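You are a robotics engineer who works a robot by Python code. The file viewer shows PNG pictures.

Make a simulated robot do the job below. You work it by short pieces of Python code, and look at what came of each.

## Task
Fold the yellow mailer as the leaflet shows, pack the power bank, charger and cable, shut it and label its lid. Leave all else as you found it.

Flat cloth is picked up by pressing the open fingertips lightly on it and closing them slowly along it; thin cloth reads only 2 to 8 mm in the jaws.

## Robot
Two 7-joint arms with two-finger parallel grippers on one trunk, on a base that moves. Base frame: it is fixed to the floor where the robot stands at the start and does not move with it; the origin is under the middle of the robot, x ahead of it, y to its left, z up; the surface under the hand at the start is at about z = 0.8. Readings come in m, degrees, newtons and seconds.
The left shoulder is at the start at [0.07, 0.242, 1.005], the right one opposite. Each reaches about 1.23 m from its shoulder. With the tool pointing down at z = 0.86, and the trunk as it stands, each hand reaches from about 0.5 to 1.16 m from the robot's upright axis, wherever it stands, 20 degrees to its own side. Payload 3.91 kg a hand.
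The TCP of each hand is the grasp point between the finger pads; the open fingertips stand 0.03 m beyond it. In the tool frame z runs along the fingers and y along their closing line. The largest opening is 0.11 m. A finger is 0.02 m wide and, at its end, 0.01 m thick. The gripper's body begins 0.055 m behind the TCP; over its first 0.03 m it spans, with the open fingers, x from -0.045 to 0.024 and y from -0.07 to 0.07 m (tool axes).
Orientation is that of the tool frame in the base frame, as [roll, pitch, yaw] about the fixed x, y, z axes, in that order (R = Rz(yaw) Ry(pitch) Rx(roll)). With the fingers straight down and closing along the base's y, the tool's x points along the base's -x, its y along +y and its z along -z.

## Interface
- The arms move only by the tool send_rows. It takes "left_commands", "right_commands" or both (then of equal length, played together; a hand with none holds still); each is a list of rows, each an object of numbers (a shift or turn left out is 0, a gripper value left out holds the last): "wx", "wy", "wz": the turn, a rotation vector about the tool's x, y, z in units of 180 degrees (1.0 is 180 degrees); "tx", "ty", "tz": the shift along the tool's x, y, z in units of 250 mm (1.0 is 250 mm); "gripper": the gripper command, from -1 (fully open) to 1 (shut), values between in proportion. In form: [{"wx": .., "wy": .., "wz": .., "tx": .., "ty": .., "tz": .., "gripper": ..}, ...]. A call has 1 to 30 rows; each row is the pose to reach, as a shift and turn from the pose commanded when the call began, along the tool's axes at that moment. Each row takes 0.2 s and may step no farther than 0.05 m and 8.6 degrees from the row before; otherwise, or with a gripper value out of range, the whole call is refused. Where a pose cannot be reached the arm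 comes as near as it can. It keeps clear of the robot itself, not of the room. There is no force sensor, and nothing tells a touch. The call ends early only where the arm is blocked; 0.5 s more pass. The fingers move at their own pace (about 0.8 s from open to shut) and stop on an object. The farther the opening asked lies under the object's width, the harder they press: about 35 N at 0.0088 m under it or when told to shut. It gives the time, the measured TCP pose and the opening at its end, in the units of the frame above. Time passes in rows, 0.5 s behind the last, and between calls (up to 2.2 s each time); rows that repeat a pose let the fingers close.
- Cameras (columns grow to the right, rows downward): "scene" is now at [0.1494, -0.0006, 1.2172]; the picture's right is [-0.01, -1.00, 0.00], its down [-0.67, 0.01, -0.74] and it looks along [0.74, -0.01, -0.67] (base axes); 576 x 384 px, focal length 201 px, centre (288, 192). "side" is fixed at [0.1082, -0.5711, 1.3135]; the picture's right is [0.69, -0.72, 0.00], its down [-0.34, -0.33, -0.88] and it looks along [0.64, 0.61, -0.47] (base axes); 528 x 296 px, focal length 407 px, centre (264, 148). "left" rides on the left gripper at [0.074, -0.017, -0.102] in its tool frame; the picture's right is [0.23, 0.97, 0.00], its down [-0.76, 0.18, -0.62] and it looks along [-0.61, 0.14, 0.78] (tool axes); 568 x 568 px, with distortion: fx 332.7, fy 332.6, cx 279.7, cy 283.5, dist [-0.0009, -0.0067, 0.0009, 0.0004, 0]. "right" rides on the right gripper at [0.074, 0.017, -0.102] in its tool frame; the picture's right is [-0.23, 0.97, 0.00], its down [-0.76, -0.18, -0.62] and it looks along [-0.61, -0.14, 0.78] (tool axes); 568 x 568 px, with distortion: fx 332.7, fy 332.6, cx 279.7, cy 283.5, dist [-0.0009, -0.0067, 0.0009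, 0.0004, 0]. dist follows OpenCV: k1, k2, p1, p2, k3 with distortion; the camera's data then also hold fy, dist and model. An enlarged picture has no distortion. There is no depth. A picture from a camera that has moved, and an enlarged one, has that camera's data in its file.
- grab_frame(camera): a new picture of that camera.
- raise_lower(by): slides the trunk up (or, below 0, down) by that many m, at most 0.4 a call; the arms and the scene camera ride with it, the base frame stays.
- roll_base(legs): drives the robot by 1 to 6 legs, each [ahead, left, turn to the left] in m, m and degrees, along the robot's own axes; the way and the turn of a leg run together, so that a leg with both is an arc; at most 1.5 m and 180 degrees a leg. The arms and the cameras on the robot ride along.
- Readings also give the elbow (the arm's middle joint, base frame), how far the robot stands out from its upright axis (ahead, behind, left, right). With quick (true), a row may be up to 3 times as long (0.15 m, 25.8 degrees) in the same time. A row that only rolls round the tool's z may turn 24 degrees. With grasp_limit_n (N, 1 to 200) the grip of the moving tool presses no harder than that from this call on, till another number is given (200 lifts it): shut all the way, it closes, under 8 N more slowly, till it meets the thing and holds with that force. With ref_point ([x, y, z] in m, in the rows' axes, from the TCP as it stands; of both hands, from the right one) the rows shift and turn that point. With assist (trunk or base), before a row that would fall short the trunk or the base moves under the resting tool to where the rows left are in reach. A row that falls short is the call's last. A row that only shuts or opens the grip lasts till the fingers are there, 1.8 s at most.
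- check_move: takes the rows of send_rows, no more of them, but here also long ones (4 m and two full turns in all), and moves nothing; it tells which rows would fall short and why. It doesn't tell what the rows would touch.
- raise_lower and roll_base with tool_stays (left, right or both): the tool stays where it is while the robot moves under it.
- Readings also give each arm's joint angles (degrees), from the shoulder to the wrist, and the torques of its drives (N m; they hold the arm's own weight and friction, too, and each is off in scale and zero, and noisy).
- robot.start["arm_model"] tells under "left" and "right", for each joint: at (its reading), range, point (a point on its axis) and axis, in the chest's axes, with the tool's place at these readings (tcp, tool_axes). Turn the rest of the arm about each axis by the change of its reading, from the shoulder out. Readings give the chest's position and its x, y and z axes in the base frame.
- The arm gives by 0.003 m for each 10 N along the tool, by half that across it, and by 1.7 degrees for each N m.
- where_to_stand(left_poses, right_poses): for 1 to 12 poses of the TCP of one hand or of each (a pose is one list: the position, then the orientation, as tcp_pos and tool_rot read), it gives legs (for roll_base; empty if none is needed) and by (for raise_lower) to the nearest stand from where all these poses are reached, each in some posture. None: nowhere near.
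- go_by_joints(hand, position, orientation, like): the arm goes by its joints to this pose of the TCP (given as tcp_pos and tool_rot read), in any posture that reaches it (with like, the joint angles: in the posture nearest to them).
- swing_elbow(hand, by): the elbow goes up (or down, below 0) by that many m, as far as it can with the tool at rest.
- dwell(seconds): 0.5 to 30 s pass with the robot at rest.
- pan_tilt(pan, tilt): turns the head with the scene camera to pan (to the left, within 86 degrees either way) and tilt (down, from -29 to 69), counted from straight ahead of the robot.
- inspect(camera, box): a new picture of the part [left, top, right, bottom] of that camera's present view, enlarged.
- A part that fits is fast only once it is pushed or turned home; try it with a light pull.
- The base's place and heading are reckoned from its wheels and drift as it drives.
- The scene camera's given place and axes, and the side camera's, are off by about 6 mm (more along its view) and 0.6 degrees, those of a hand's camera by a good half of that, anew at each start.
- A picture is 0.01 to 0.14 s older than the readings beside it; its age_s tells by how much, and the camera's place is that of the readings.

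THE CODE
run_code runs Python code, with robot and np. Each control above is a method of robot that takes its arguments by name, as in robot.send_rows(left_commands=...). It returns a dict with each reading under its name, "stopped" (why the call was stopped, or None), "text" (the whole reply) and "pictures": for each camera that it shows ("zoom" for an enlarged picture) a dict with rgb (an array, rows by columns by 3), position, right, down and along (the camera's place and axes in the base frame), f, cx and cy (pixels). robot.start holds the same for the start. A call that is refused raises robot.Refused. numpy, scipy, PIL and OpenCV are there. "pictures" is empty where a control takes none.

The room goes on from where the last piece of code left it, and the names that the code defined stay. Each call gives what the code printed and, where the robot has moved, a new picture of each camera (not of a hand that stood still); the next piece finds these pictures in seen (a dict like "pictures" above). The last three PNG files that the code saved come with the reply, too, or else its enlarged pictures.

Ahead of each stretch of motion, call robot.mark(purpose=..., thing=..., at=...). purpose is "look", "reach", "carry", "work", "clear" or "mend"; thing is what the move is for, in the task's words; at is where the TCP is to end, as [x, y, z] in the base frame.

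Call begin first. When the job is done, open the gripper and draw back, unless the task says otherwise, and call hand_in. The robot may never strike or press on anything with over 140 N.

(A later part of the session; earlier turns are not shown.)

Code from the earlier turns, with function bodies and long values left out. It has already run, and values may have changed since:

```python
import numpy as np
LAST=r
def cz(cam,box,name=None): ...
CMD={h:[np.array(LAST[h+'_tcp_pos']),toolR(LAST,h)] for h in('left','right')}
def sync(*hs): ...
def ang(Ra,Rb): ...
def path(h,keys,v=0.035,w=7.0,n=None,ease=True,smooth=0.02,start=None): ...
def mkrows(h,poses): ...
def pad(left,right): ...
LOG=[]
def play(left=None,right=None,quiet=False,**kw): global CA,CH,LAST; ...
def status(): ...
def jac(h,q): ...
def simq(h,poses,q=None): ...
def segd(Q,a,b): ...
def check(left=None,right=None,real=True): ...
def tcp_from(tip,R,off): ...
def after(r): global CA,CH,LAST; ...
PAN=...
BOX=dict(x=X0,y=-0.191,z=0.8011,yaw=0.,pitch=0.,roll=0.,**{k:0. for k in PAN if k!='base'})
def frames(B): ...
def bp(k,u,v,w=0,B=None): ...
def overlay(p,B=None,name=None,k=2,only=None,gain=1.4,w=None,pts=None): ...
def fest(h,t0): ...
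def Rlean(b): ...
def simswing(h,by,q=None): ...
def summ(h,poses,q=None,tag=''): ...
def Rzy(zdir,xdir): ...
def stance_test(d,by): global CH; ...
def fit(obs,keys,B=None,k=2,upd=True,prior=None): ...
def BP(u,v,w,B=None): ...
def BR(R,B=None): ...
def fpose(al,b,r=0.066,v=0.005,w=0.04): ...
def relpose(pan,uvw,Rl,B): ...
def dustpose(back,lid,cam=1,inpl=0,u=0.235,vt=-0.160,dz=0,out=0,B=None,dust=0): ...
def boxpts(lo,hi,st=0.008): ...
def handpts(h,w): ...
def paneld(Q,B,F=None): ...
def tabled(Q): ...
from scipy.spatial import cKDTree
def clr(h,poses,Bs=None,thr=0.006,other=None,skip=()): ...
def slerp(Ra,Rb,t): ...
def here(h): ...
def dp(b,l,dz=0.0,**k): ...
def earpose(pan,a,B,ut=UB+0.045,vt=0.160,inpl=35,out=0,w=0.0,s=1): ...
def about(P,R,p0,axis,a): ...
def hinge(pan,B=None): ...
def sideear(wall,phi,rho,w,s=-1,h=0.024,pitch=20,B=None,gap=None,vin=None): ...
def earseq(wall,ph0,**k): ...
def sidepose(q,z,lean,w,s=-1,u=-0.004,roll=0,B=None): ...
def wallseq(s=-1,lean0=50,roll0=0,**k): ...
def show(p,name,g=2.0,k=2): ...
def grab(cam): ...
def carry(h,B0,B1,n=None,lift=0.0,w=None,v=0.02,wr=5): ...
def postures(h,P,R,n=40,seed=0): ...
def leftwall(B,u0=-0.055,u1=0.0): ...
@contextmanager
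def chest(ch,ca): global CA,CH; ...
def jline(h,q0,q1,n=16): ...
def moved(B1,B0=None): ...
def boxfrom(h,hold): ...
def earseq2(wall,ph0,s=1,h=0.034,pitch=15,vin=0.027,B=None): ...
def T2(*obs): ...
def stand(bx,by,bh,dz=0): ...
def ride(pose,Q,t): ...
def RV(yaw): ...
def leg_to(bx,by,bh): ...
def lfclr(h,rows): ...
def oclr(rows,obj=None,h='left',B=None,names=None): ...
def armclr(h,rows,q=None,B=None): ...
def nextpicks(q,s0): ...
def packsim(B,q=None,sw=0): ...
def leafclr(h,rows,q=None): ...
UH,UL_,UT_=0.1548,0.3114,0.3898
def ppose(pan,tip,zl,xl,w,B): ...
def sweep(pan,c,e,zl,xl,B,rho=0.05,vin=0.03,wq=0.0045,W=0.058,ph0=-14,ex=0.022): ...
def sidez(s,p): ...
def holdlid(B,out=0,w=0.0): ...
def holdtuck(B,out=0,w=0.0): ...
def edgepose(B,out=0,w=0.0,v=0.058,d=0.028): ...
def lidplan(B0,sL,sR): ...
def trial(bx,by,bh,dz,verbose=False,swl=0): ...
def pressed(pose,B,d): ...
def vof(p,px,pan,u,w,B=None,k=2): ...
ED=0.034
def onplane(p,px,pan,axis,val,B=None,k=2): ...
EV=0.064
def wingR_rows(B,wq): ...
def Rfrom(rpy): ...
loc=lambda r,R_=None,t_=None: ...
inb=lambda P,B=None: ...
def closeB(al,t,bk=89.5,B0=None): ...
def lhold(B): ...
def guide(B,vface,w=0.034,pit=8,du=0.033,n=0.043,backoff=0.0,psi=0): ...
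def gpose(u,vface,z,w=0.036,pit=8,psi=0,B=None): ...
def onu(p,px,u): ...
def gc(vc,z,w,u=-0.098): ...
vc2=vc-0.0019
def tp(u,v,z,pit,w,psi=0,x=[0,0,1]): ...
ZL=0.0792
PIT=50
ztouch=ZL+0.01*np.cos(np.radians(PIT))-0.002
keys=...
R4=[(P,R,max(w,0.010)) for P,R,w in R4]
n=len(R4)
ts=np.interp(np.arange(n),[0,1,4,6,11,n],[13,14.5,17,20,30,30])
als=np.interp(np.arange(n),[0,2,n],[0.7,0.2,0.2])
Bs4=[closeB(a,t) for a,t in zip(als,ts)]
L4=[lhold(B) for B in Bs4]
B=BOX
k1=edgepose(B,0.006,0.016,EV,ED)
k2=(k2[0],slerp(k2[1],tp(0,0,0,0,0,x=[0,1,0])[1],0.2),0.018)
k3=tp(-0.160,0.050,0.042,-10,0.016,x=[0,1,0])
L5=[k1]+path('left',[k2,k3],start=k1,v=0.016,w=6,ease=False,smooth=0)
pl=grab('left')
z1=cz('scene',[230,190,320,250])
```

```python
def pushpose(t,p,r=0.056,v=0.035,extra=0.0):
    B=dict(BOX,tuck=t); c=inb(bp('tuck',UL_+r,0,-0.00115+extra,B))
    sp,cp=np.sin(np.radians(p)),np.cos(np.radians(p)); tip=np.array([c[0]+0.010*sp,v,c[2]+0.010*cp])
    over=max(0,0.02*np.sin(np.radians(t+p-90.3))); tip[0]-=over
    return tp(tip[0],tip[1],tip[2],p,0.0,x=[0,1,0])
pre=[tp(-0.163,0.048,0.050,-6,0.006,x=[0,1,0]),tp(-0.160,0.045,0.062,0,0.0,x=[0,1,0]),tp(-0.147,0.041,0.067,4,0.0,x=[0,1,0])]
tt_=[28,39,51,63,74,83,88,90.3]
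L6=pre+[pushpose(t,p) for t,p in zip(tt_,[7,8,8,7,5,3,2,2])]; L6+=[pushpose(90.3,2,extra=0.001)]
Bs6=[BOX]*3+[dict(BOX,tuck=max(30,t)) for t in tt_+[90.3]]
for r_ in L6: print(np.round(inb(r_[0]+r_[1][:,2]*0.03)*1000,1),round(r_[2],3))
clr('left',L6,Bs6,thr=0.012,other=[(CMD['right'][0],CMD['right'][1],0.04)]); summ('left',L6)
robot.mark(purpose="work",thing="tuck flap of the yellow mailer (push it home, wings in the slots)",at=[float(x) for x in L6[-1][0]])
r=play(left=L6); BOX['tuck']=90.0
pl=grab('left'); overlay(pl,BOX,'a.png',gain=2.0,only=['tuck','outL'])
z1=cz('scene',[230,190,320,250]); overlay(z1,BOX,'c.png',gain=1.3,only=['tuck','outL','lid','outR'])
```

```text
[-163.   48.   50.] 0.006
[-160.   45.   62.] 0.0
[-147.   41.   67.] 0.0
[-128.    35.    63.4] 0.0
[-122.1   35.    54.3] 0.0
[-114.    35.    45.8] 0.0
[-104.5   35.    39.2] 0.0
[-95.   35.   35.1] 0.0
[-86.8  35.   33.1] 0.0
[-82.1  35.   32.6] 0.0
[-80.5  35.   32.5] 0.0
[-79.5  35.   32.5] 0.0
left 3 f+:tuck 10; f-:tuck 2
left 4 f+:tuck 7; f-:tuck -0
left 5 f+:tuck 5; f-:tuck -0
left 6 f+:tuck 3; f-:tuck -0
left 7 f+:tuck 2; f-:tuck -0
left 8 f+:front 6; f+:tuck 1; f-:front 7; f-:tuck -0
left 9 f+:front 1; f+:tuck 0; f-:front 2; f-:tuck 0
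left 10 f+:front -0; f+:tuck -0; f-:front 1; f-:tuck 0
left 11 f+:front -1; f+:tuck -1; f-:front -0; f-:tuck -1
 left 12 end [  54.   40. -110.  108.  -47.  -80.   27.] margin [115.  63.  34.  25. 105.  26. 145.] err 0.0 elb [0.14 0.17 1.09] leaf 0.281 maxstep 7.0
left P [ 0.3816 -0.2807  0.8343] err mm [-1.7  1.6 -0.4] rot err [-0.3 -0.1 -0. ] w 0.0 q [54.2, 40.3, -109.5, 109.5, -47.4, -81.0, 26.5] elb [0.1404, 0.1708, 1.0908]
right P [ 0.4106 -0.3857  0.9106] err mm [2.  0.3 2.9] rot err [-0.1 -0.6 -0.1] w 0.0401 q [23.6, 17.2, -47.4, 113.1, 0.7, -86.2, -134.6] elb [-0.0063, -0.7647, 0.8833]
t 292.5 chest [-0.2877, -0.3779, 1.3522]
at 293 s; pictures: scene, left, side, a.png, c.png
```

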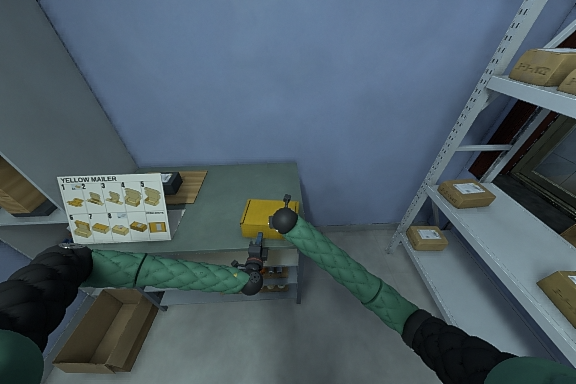

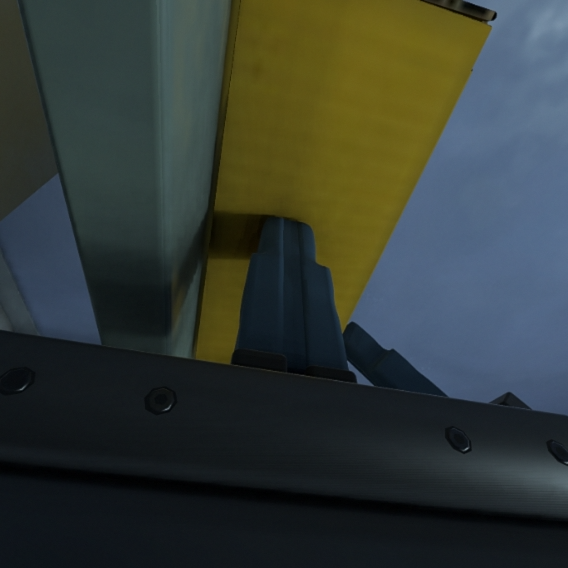

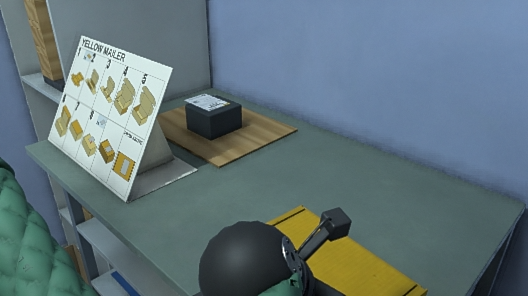

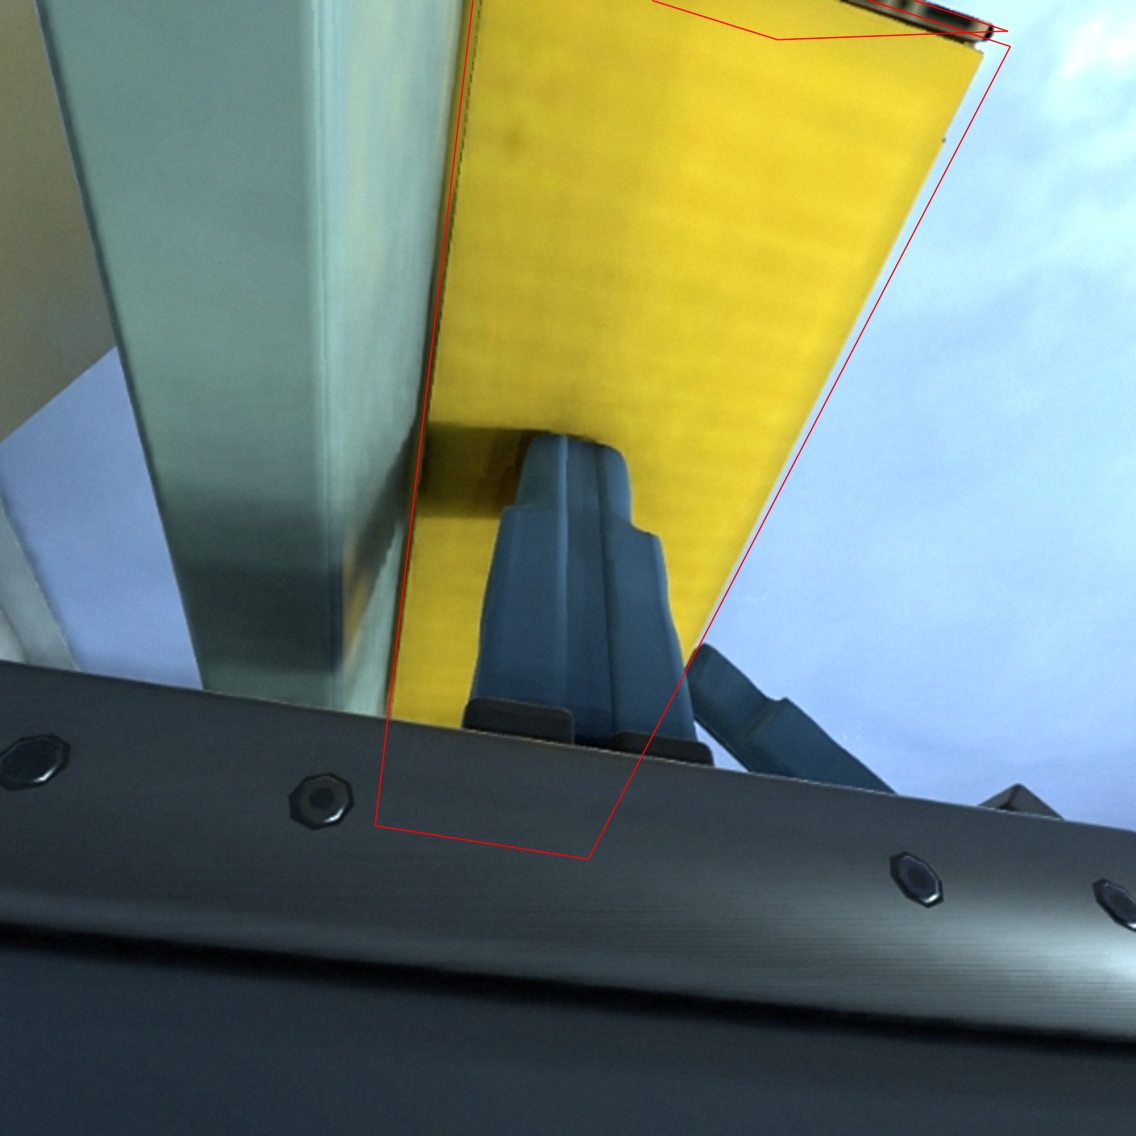

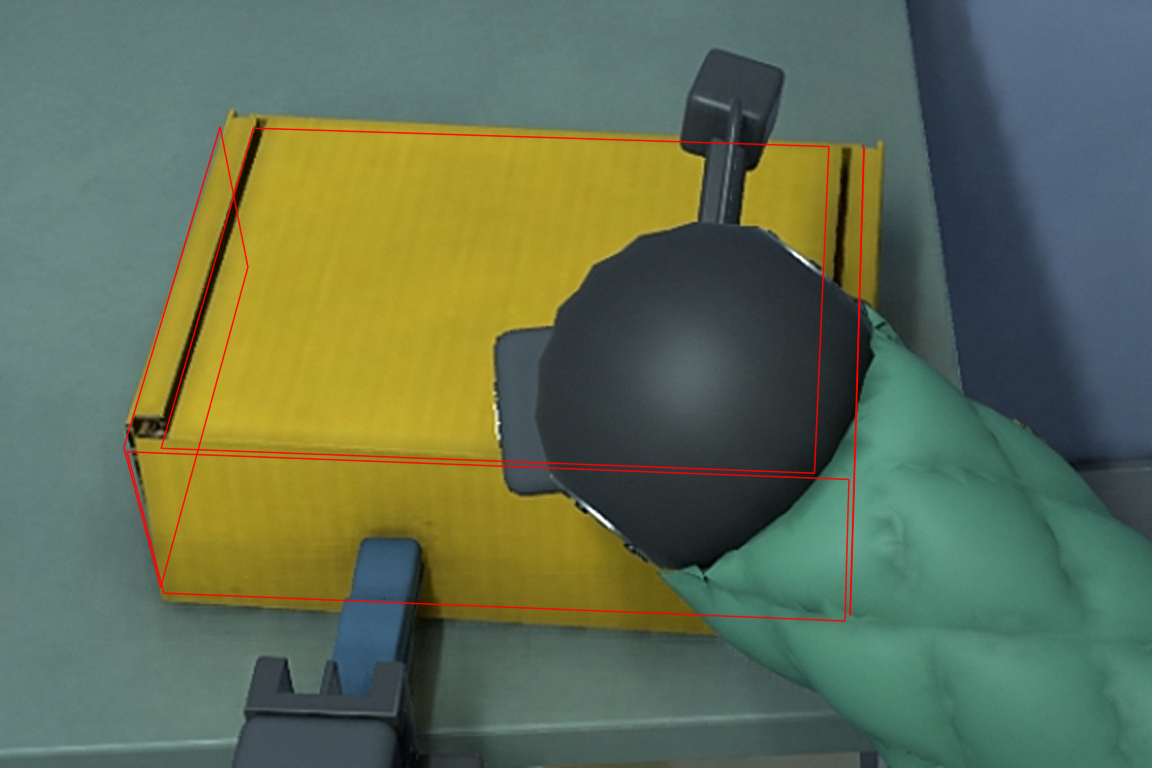

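```python
zl=cz('left',[150,0,330,280]); show(zl,'a.png',g=2.4,k=2)
z2=cz('scene',[232,218,256,242]); show(z2,'b.png',g=1.6,k=2)
pr=grab('right'); show(pr,'c.png',g=1.3,k=2)
print(LAST['left_joint torques'],LOG[-2][0]['left_joint torques'])
```

```text
[37.81, 7.11, 14.98, 7.08, -0.85, 0.18, -0.39] [32.41, 8.32, 11.12, 10.72, -1.17, -0.13, -0.25]
at 293 s; pictures: a.png, b.png, c.png
```

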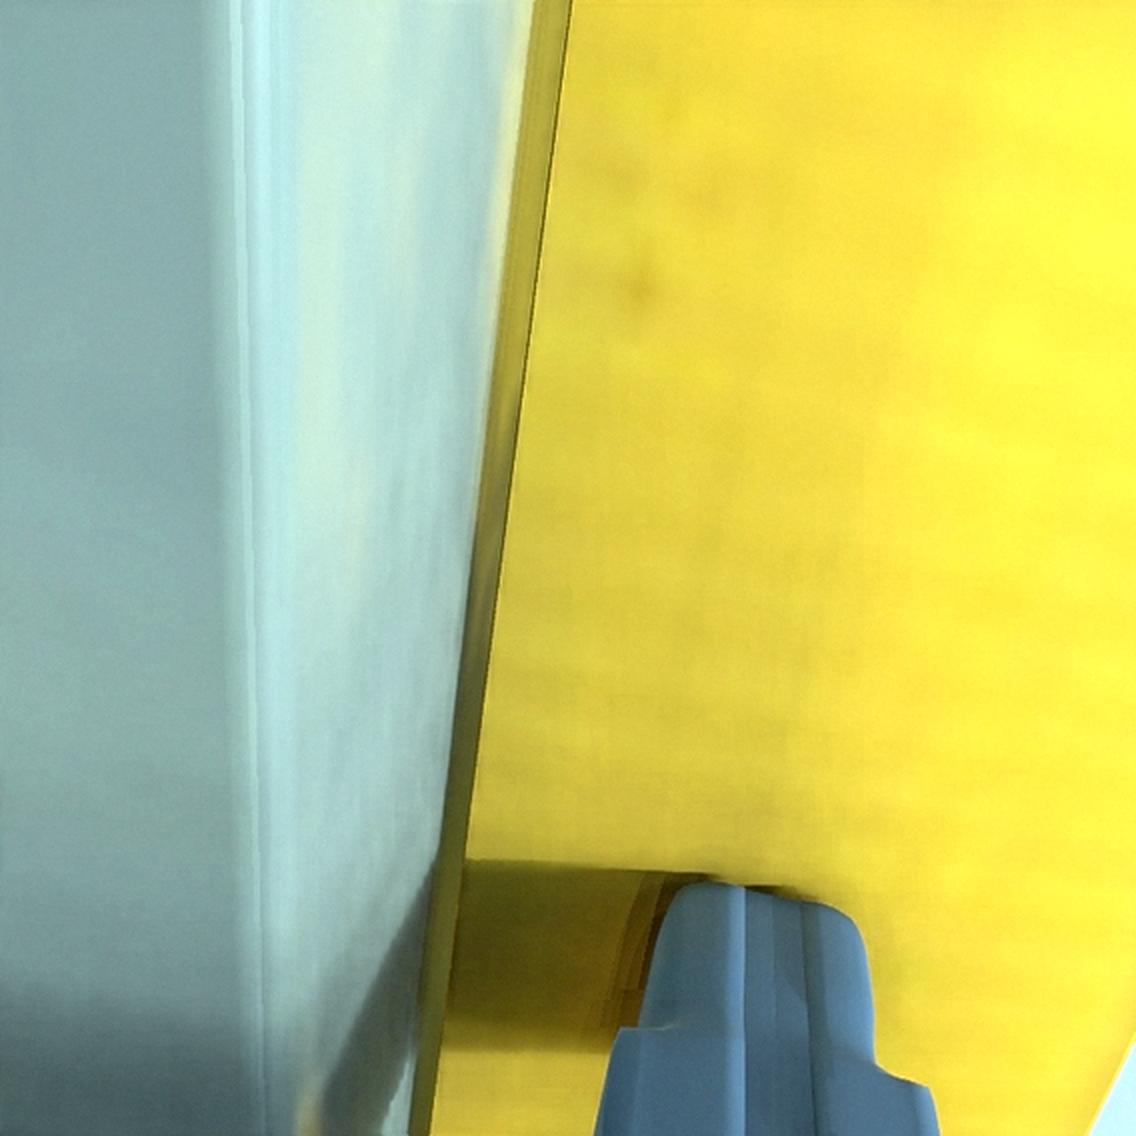

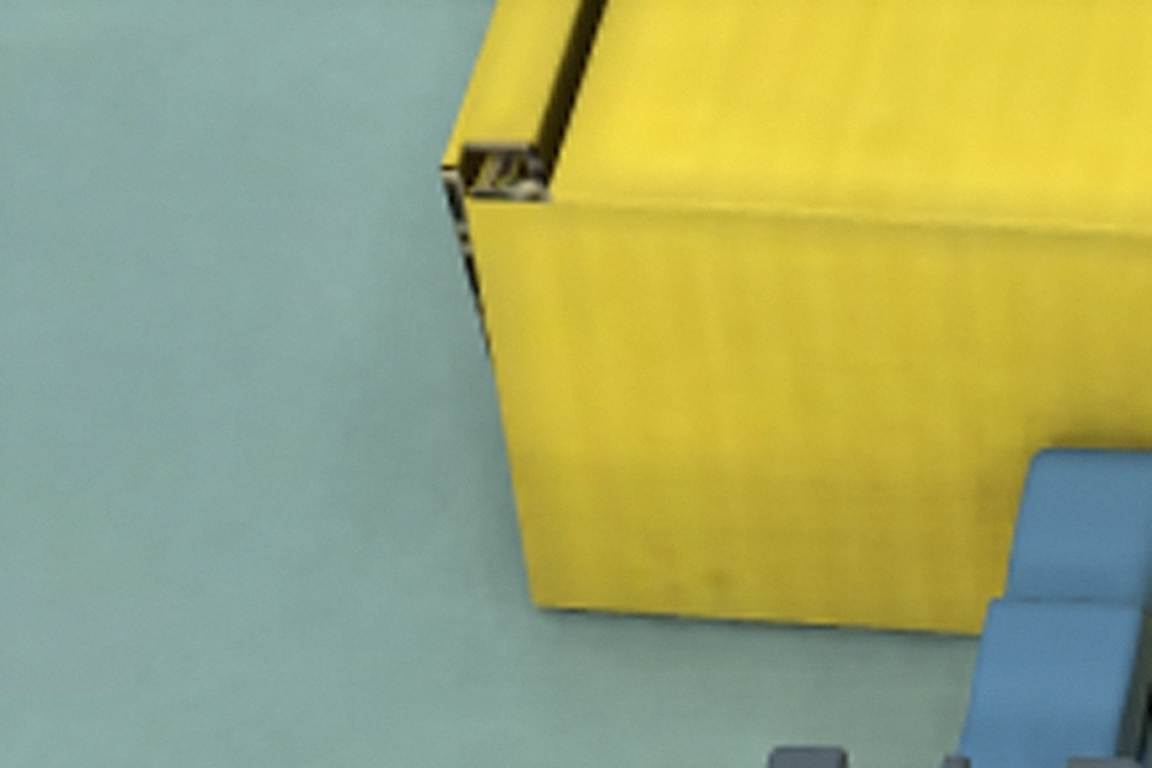

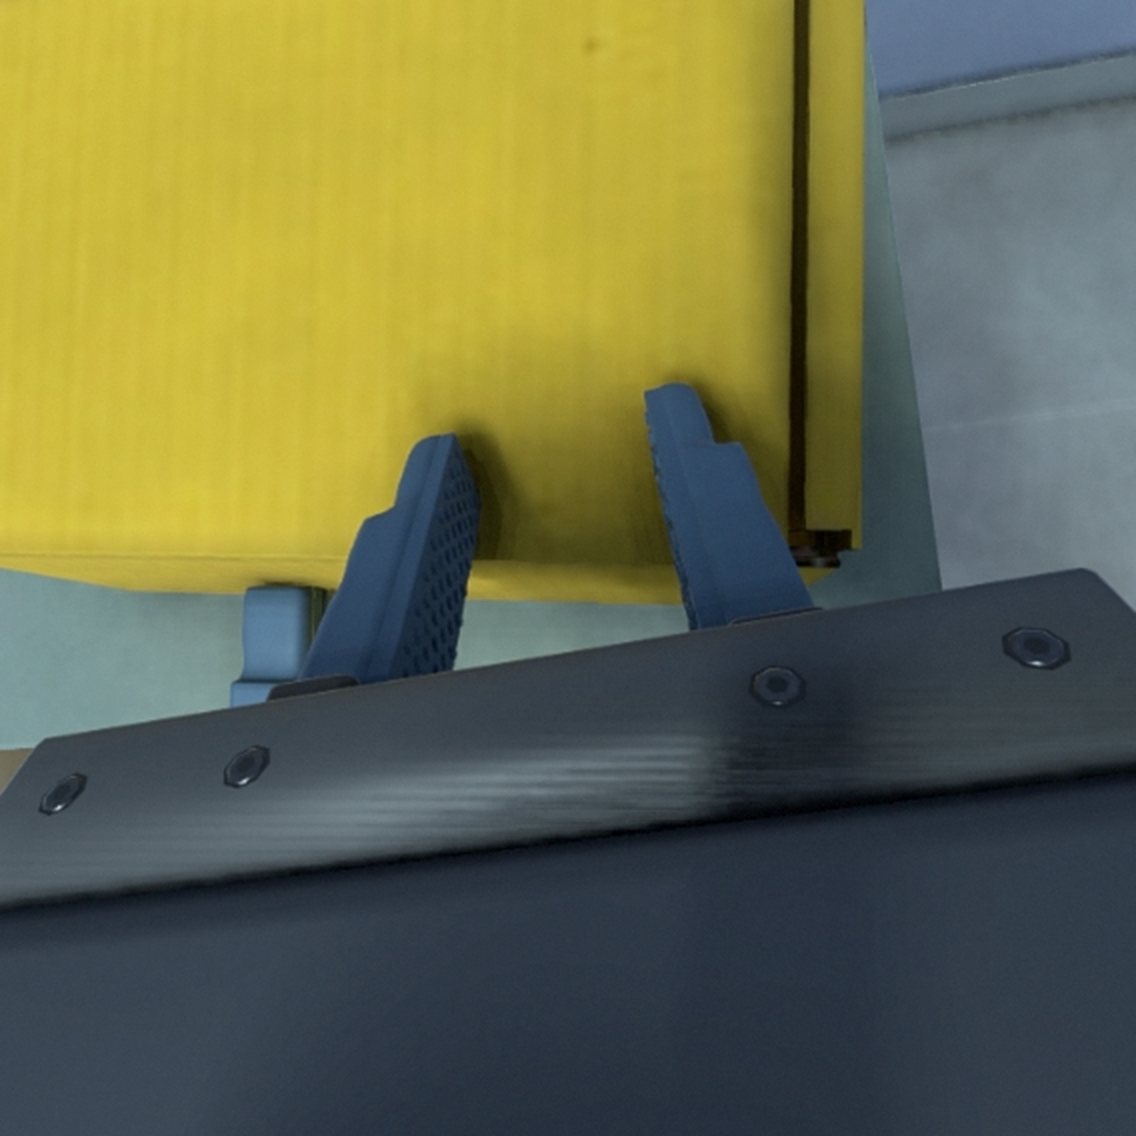

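```python
print(PAN['outL'][2], PAN['tuck'][2])
obs=[(z1,'outL',(0.0786,0.2025,0),(232,112)),(z1,'outR',(0.0786,-0.2025,0),(880,143)),(z2,'outL',(-0.078,0.2025,0),(450,170)),
     (z2,'tuck',(UT_,0.1226,-0.00115),(536,607)),(z2,'tuck',(UL_,0.1226,-0.00115),(467,201))]
Bq=fit(obs,['x','y','yaw','tuck'],upd=False)
overlay(z2,Bq,'b.png',gain=1.3,only=['tuck','outL','lid','brgL','front'])
overlay(pr,Bq,'c.png',gain=1.3,only=['tuck','outR','lid','brgR'])
overlay(pl,Bq,'a.png',gain=2.0,only=['tuck','outL','front'])
print(inb(np.array(LAST['left_tcp_pos'])+CMD['left'][1][:,2]*0.03,Bq))
```

```text
[(-0.07799999999999996, 0.1244), (-0.07799999999999996, 0.2025), (0.0786, 0.2025), (0.0786, 0.1244)] [(0.3114, -0.1215), (0.38980000000000004, -0.1215), (0.38980000000000004, 0.1215), (0.3114, 0.1215)]
{'x': (0.4932, 0.0004), 'y': (-0.3328, 0.0002), 'yaw': (-7.3121, 0.1238), 'tuck': (81.5816, 0.5482)} res mm [0.8 0.3 1.5 0.4 1.6]
[-0.0873  0.038   0.0322]
at 293 s; pictures: b.png, c.png, a.png
```

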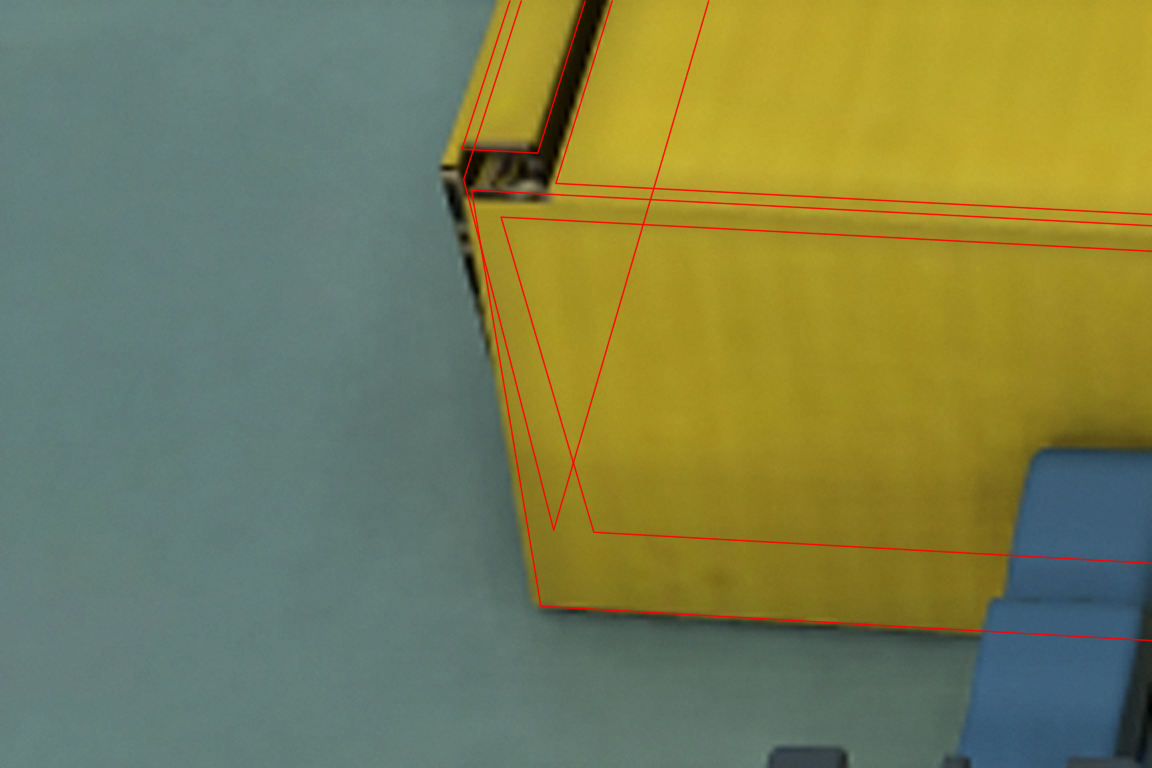

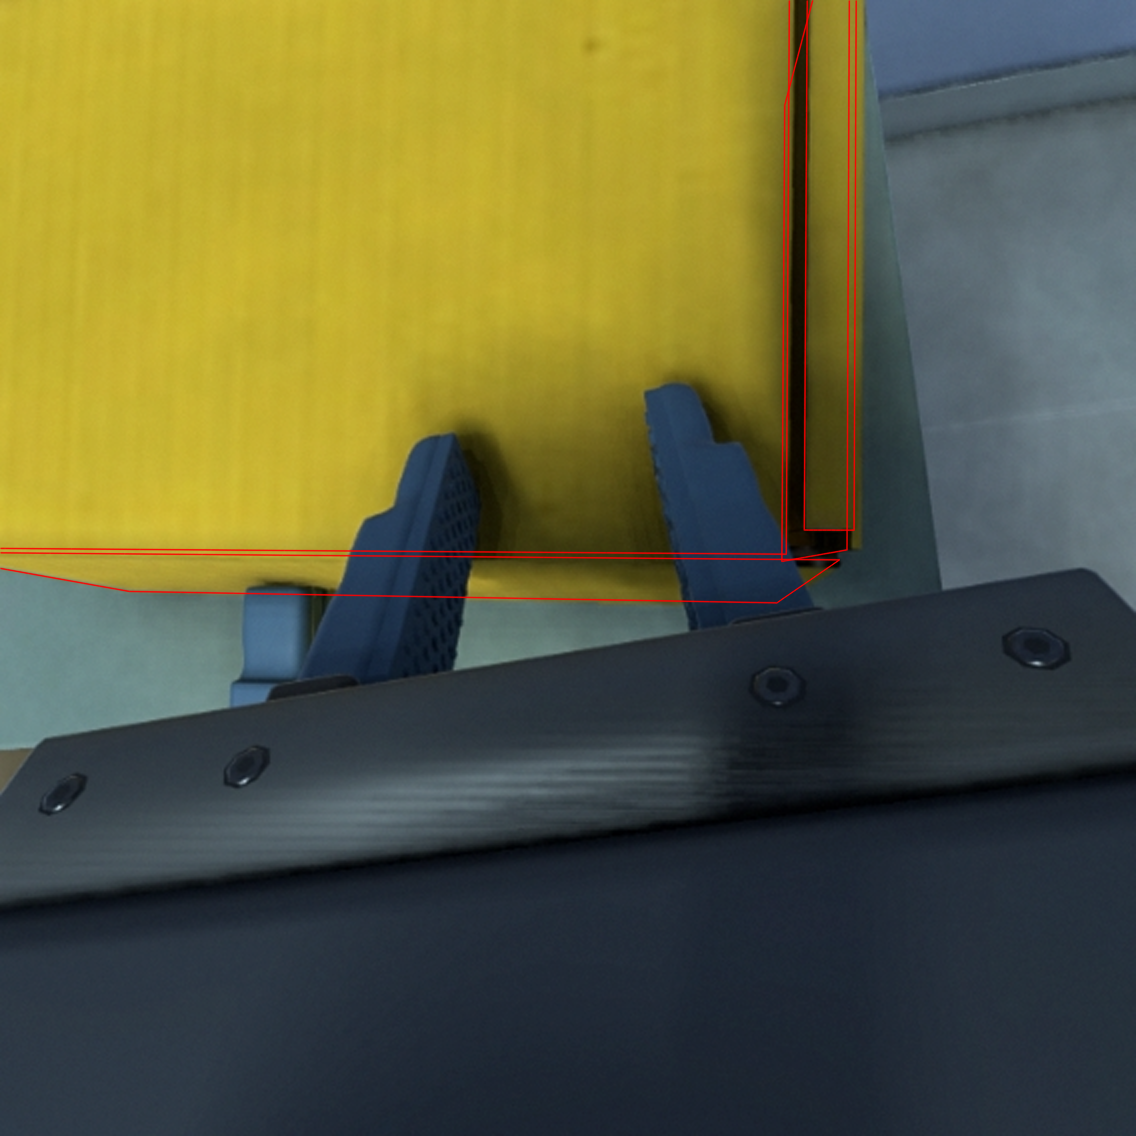

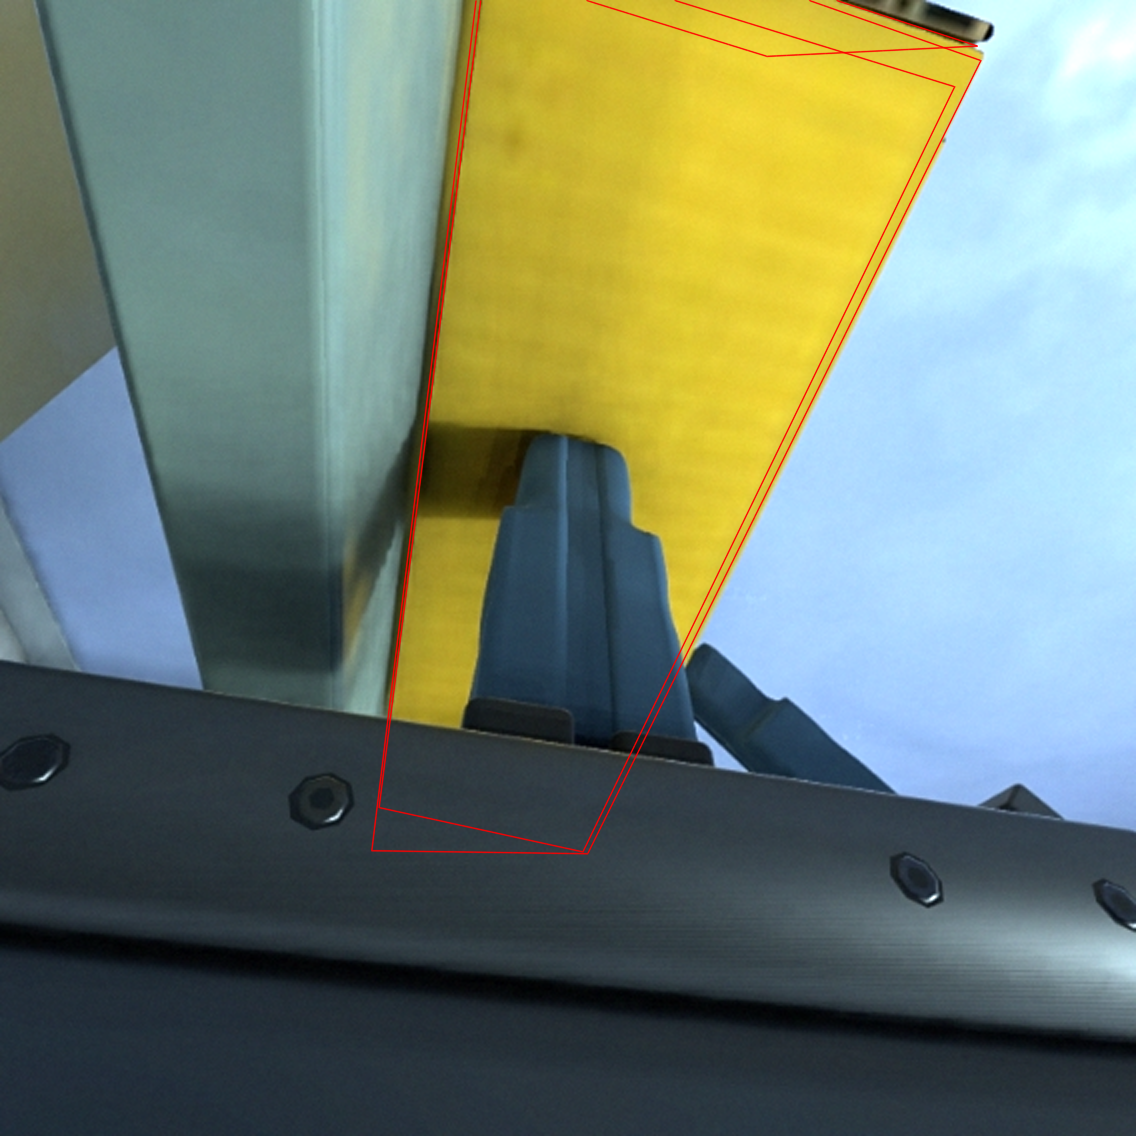

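```python
BOX.update({k:Bq[k] for k in ('x','y','yaw','tuck')})
X_=[0,1,0]
L7=[tp(-0.091,0.034,0.031,2,0.0,x=X_),tp(-0.0945,0.015,0.028,2,0.0,x=X_),tp(-0.0955,-0.010,0.025,2,0.0,x=X_),tp(-0.093,-0.024,0.024,2,0.0,x=X_),tp(-0.088,-0.026,0.024,1,0.0,x=X_),tp(-0.083,-0.026,0.024,0,0.0,x=X_),tp(-0.0795,-0.026,0.024,0,0.0,x=X_),tp(-0.0775,-0.026,0.024,0,0.0,x=X_)]
P0,R0=CMD['right']; R7=[(P0-np.array([0,0,0.003])*a,R0,0.04) for a in (0.3,0.7,1,1,1,1,1,1)]
clr('left',L7,BOX,thr=0.012,other=R7,skip=('f:tuck','f:front')); summ('left',L7)
print(min(cKDTree(np.vstack(list(handpts('right',0.04).values()))@R0.T+P0).query(np.vstack(list(handpts('left',0).values()))@R.T+P)[0].min() for P,R,w in L7))
robot.mark(purpose="work",thing="tuck flap of the yellow mailer (push it home)",at=[float(x) for x in L7[-1][0]])
r=play(left=L7,right=R7)
z1=cz('scene',[230,190,320,250]); overlay(z1,dict(BOX,tuck=90.),'c.png',gain=1.3,only=['tuck','outL','lid','outR'])
z2=cz('scene',[232,218,256,242]); overlay(z2,dict(BOX,tuck=90.),'b.png',gain=1.3,only=['tuck','outL','lid'])
pr=grab('right'); overlay(pr,dict(BOX,tuck=90.),'a.png',gain=1.3,only=['tuck','outR','lid','brgR'])
```

```text
left 2 f-:table 11
left 3 f-:table 10
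left 4 f-:table 10
left 5 f-:table 9
left 6 f-:table 9
left 7 f-:table 9
 left 8 end [  53.   34. -109.  105.  -48.  -82.   25.] margin [116.  57.  37.  35. 116.  32. 145.] err 0.0 elb [0.16 0.12 1.06] leaf 0.278 maxstep 2.0
0.04272834457510554
left P [ 0.3794 -0.344   0.8238] err mm [-3.8  0.9 -1.3] rot err [-0.2  0.2  0. ] w 0.0 q [53.0, 33.9, -109.1, 105.9, -48.0, -83.3, 25.1] elb [0.1595, 0.1183, 1.0615]
right P [ 0.4105 -0.3857  0.9104] err mm [1.9 0.3 5.7] rot err [-0.  -0.9 -0.1] w 0.0401 q [23.5, 17.3, -47.5, 113.1, 0.6, -85.9, -134.5] elb [-0.0067, -0.7662, 0.8826]
t 294.3 chest [-0.2863, -0.3784, 1.3545]
at 294 s; pictures: scene, left, side, c.png, b.png, a.png
```

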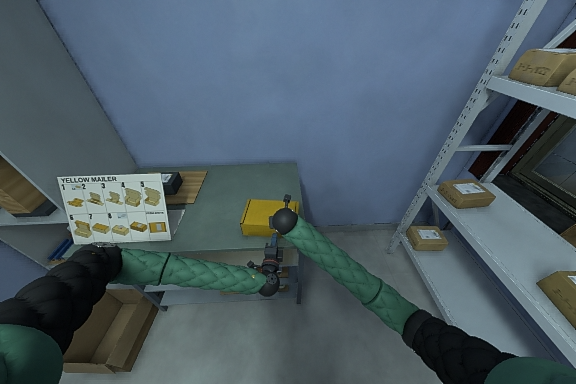

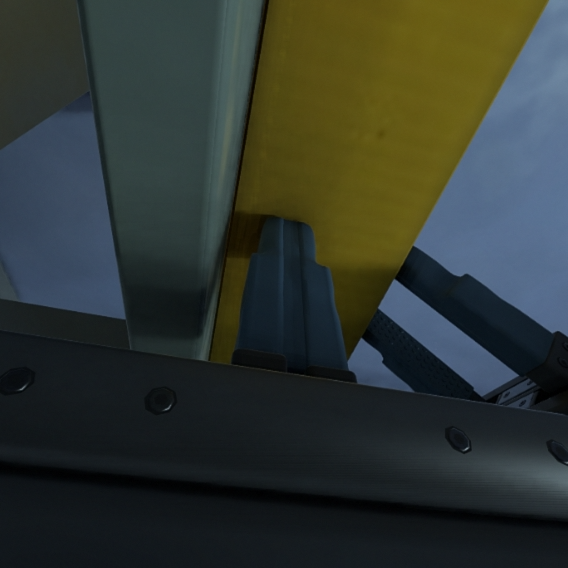

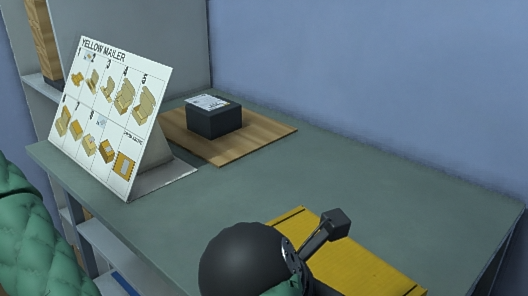

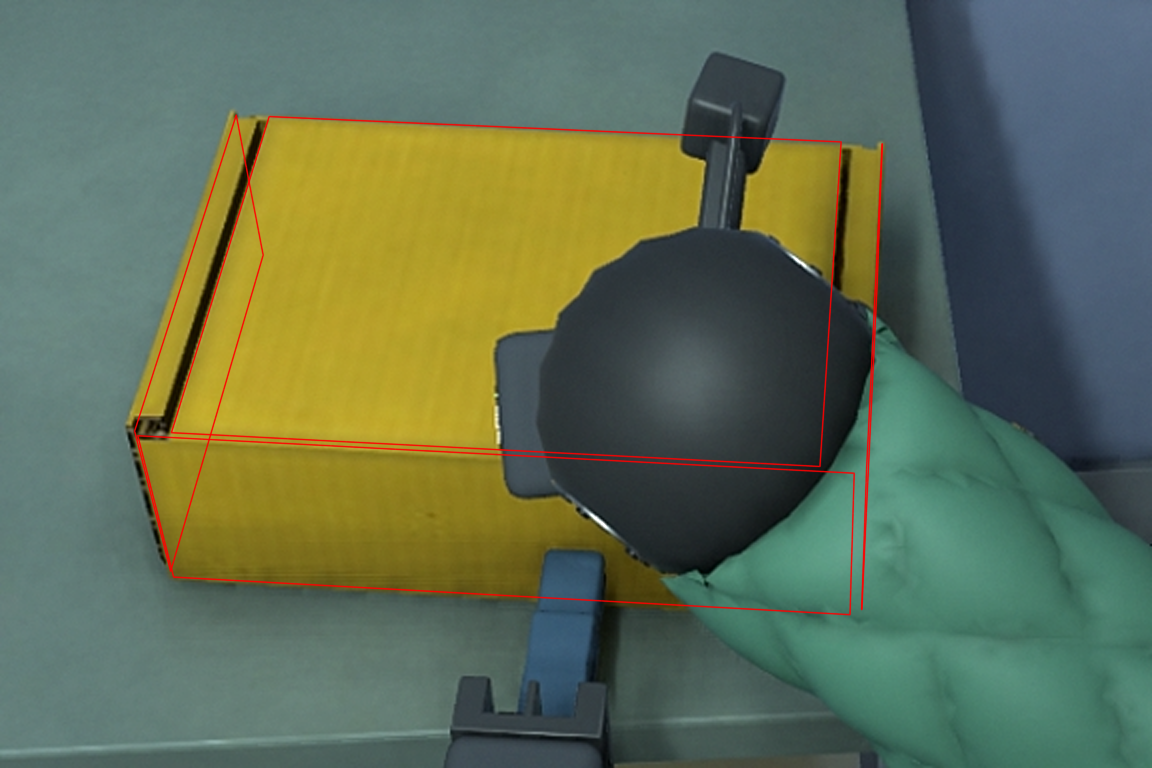

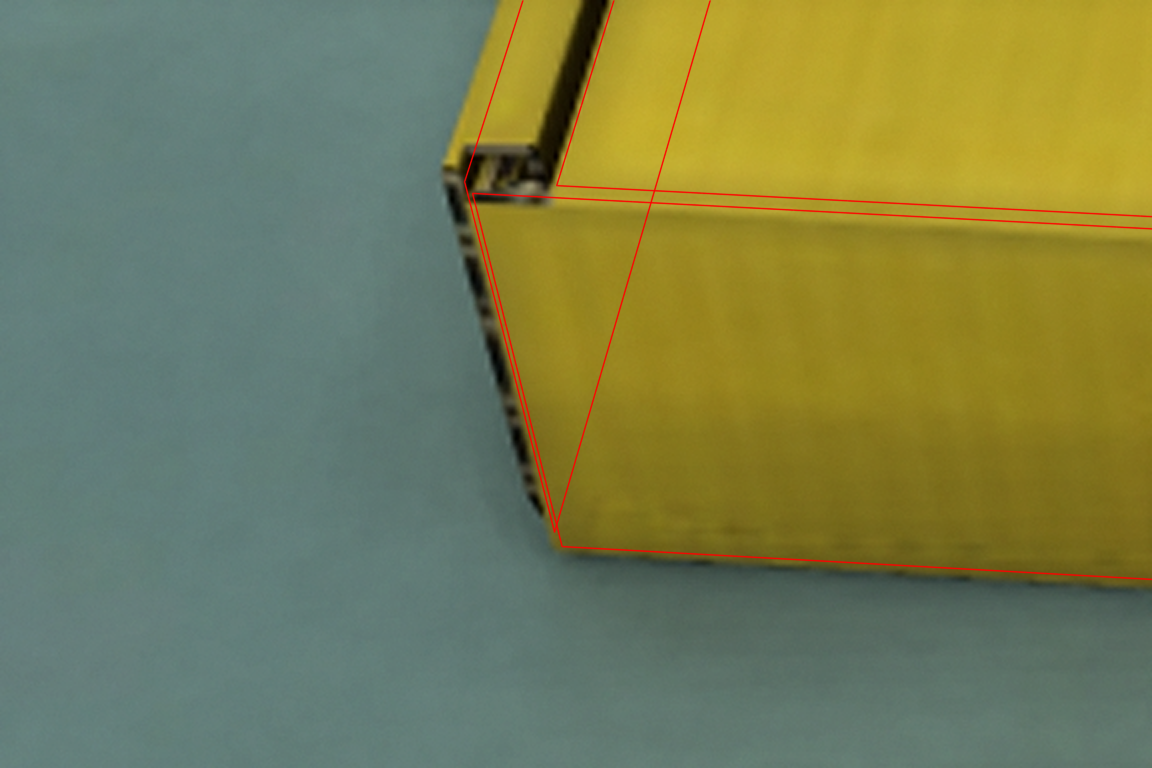

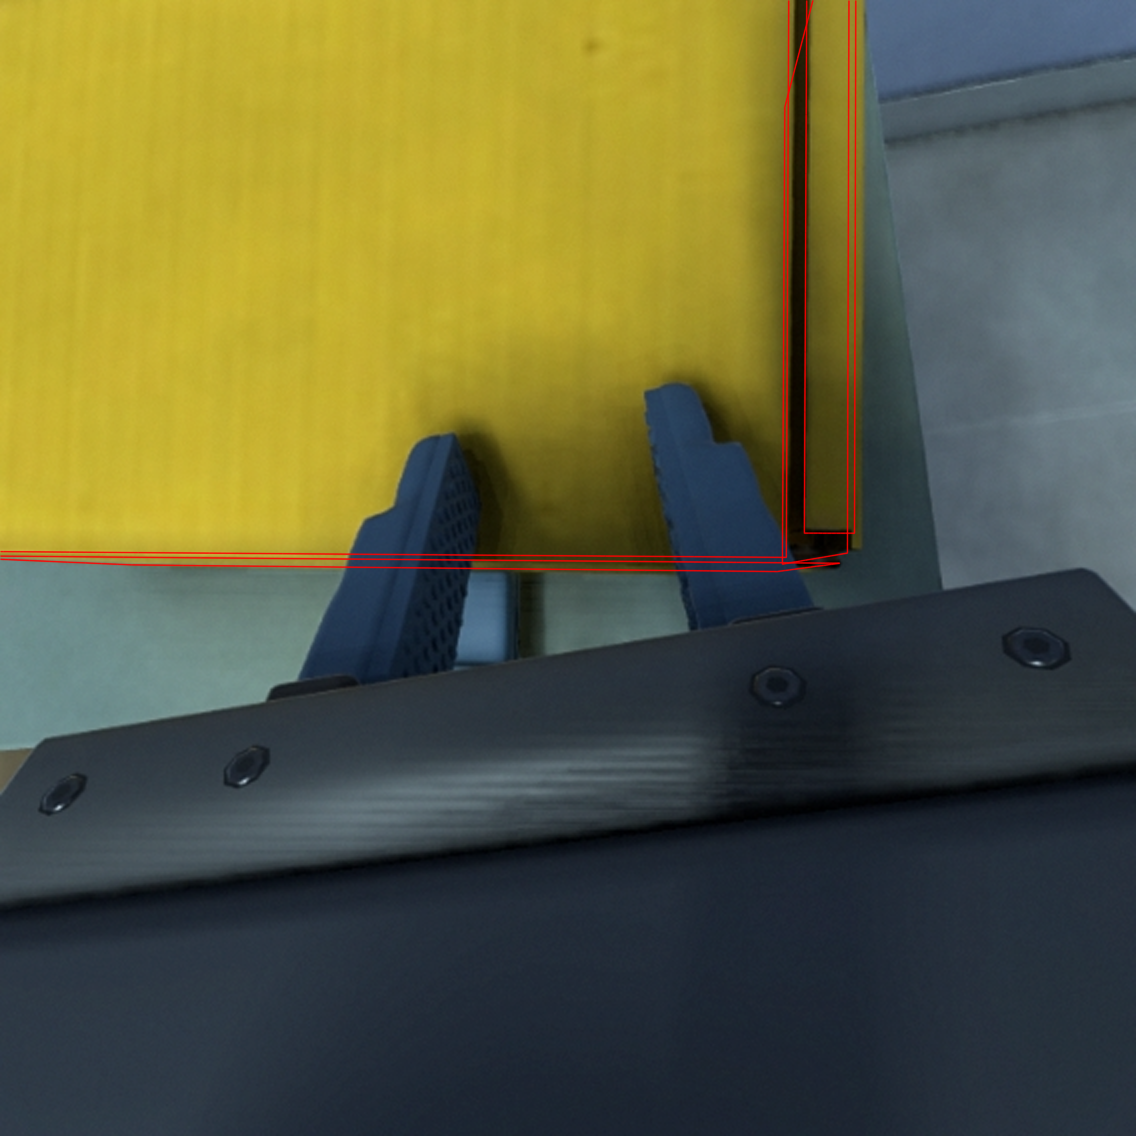

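```python
BOX['tuck']=89.7
zA=cz('scene',[122,212,172,244]); show(zA,'a.png',g=1.15,k=2)
zB=cz('side',[100,120,145,190]); show(zB,'b.png',g=1.15,k=2)
zC=cz('side',[175,80,255,140]); show(zC,'c.png',g=1.3,k=2)
```

```text
at 294 s; pictures: a.png, b.png, c.png
```

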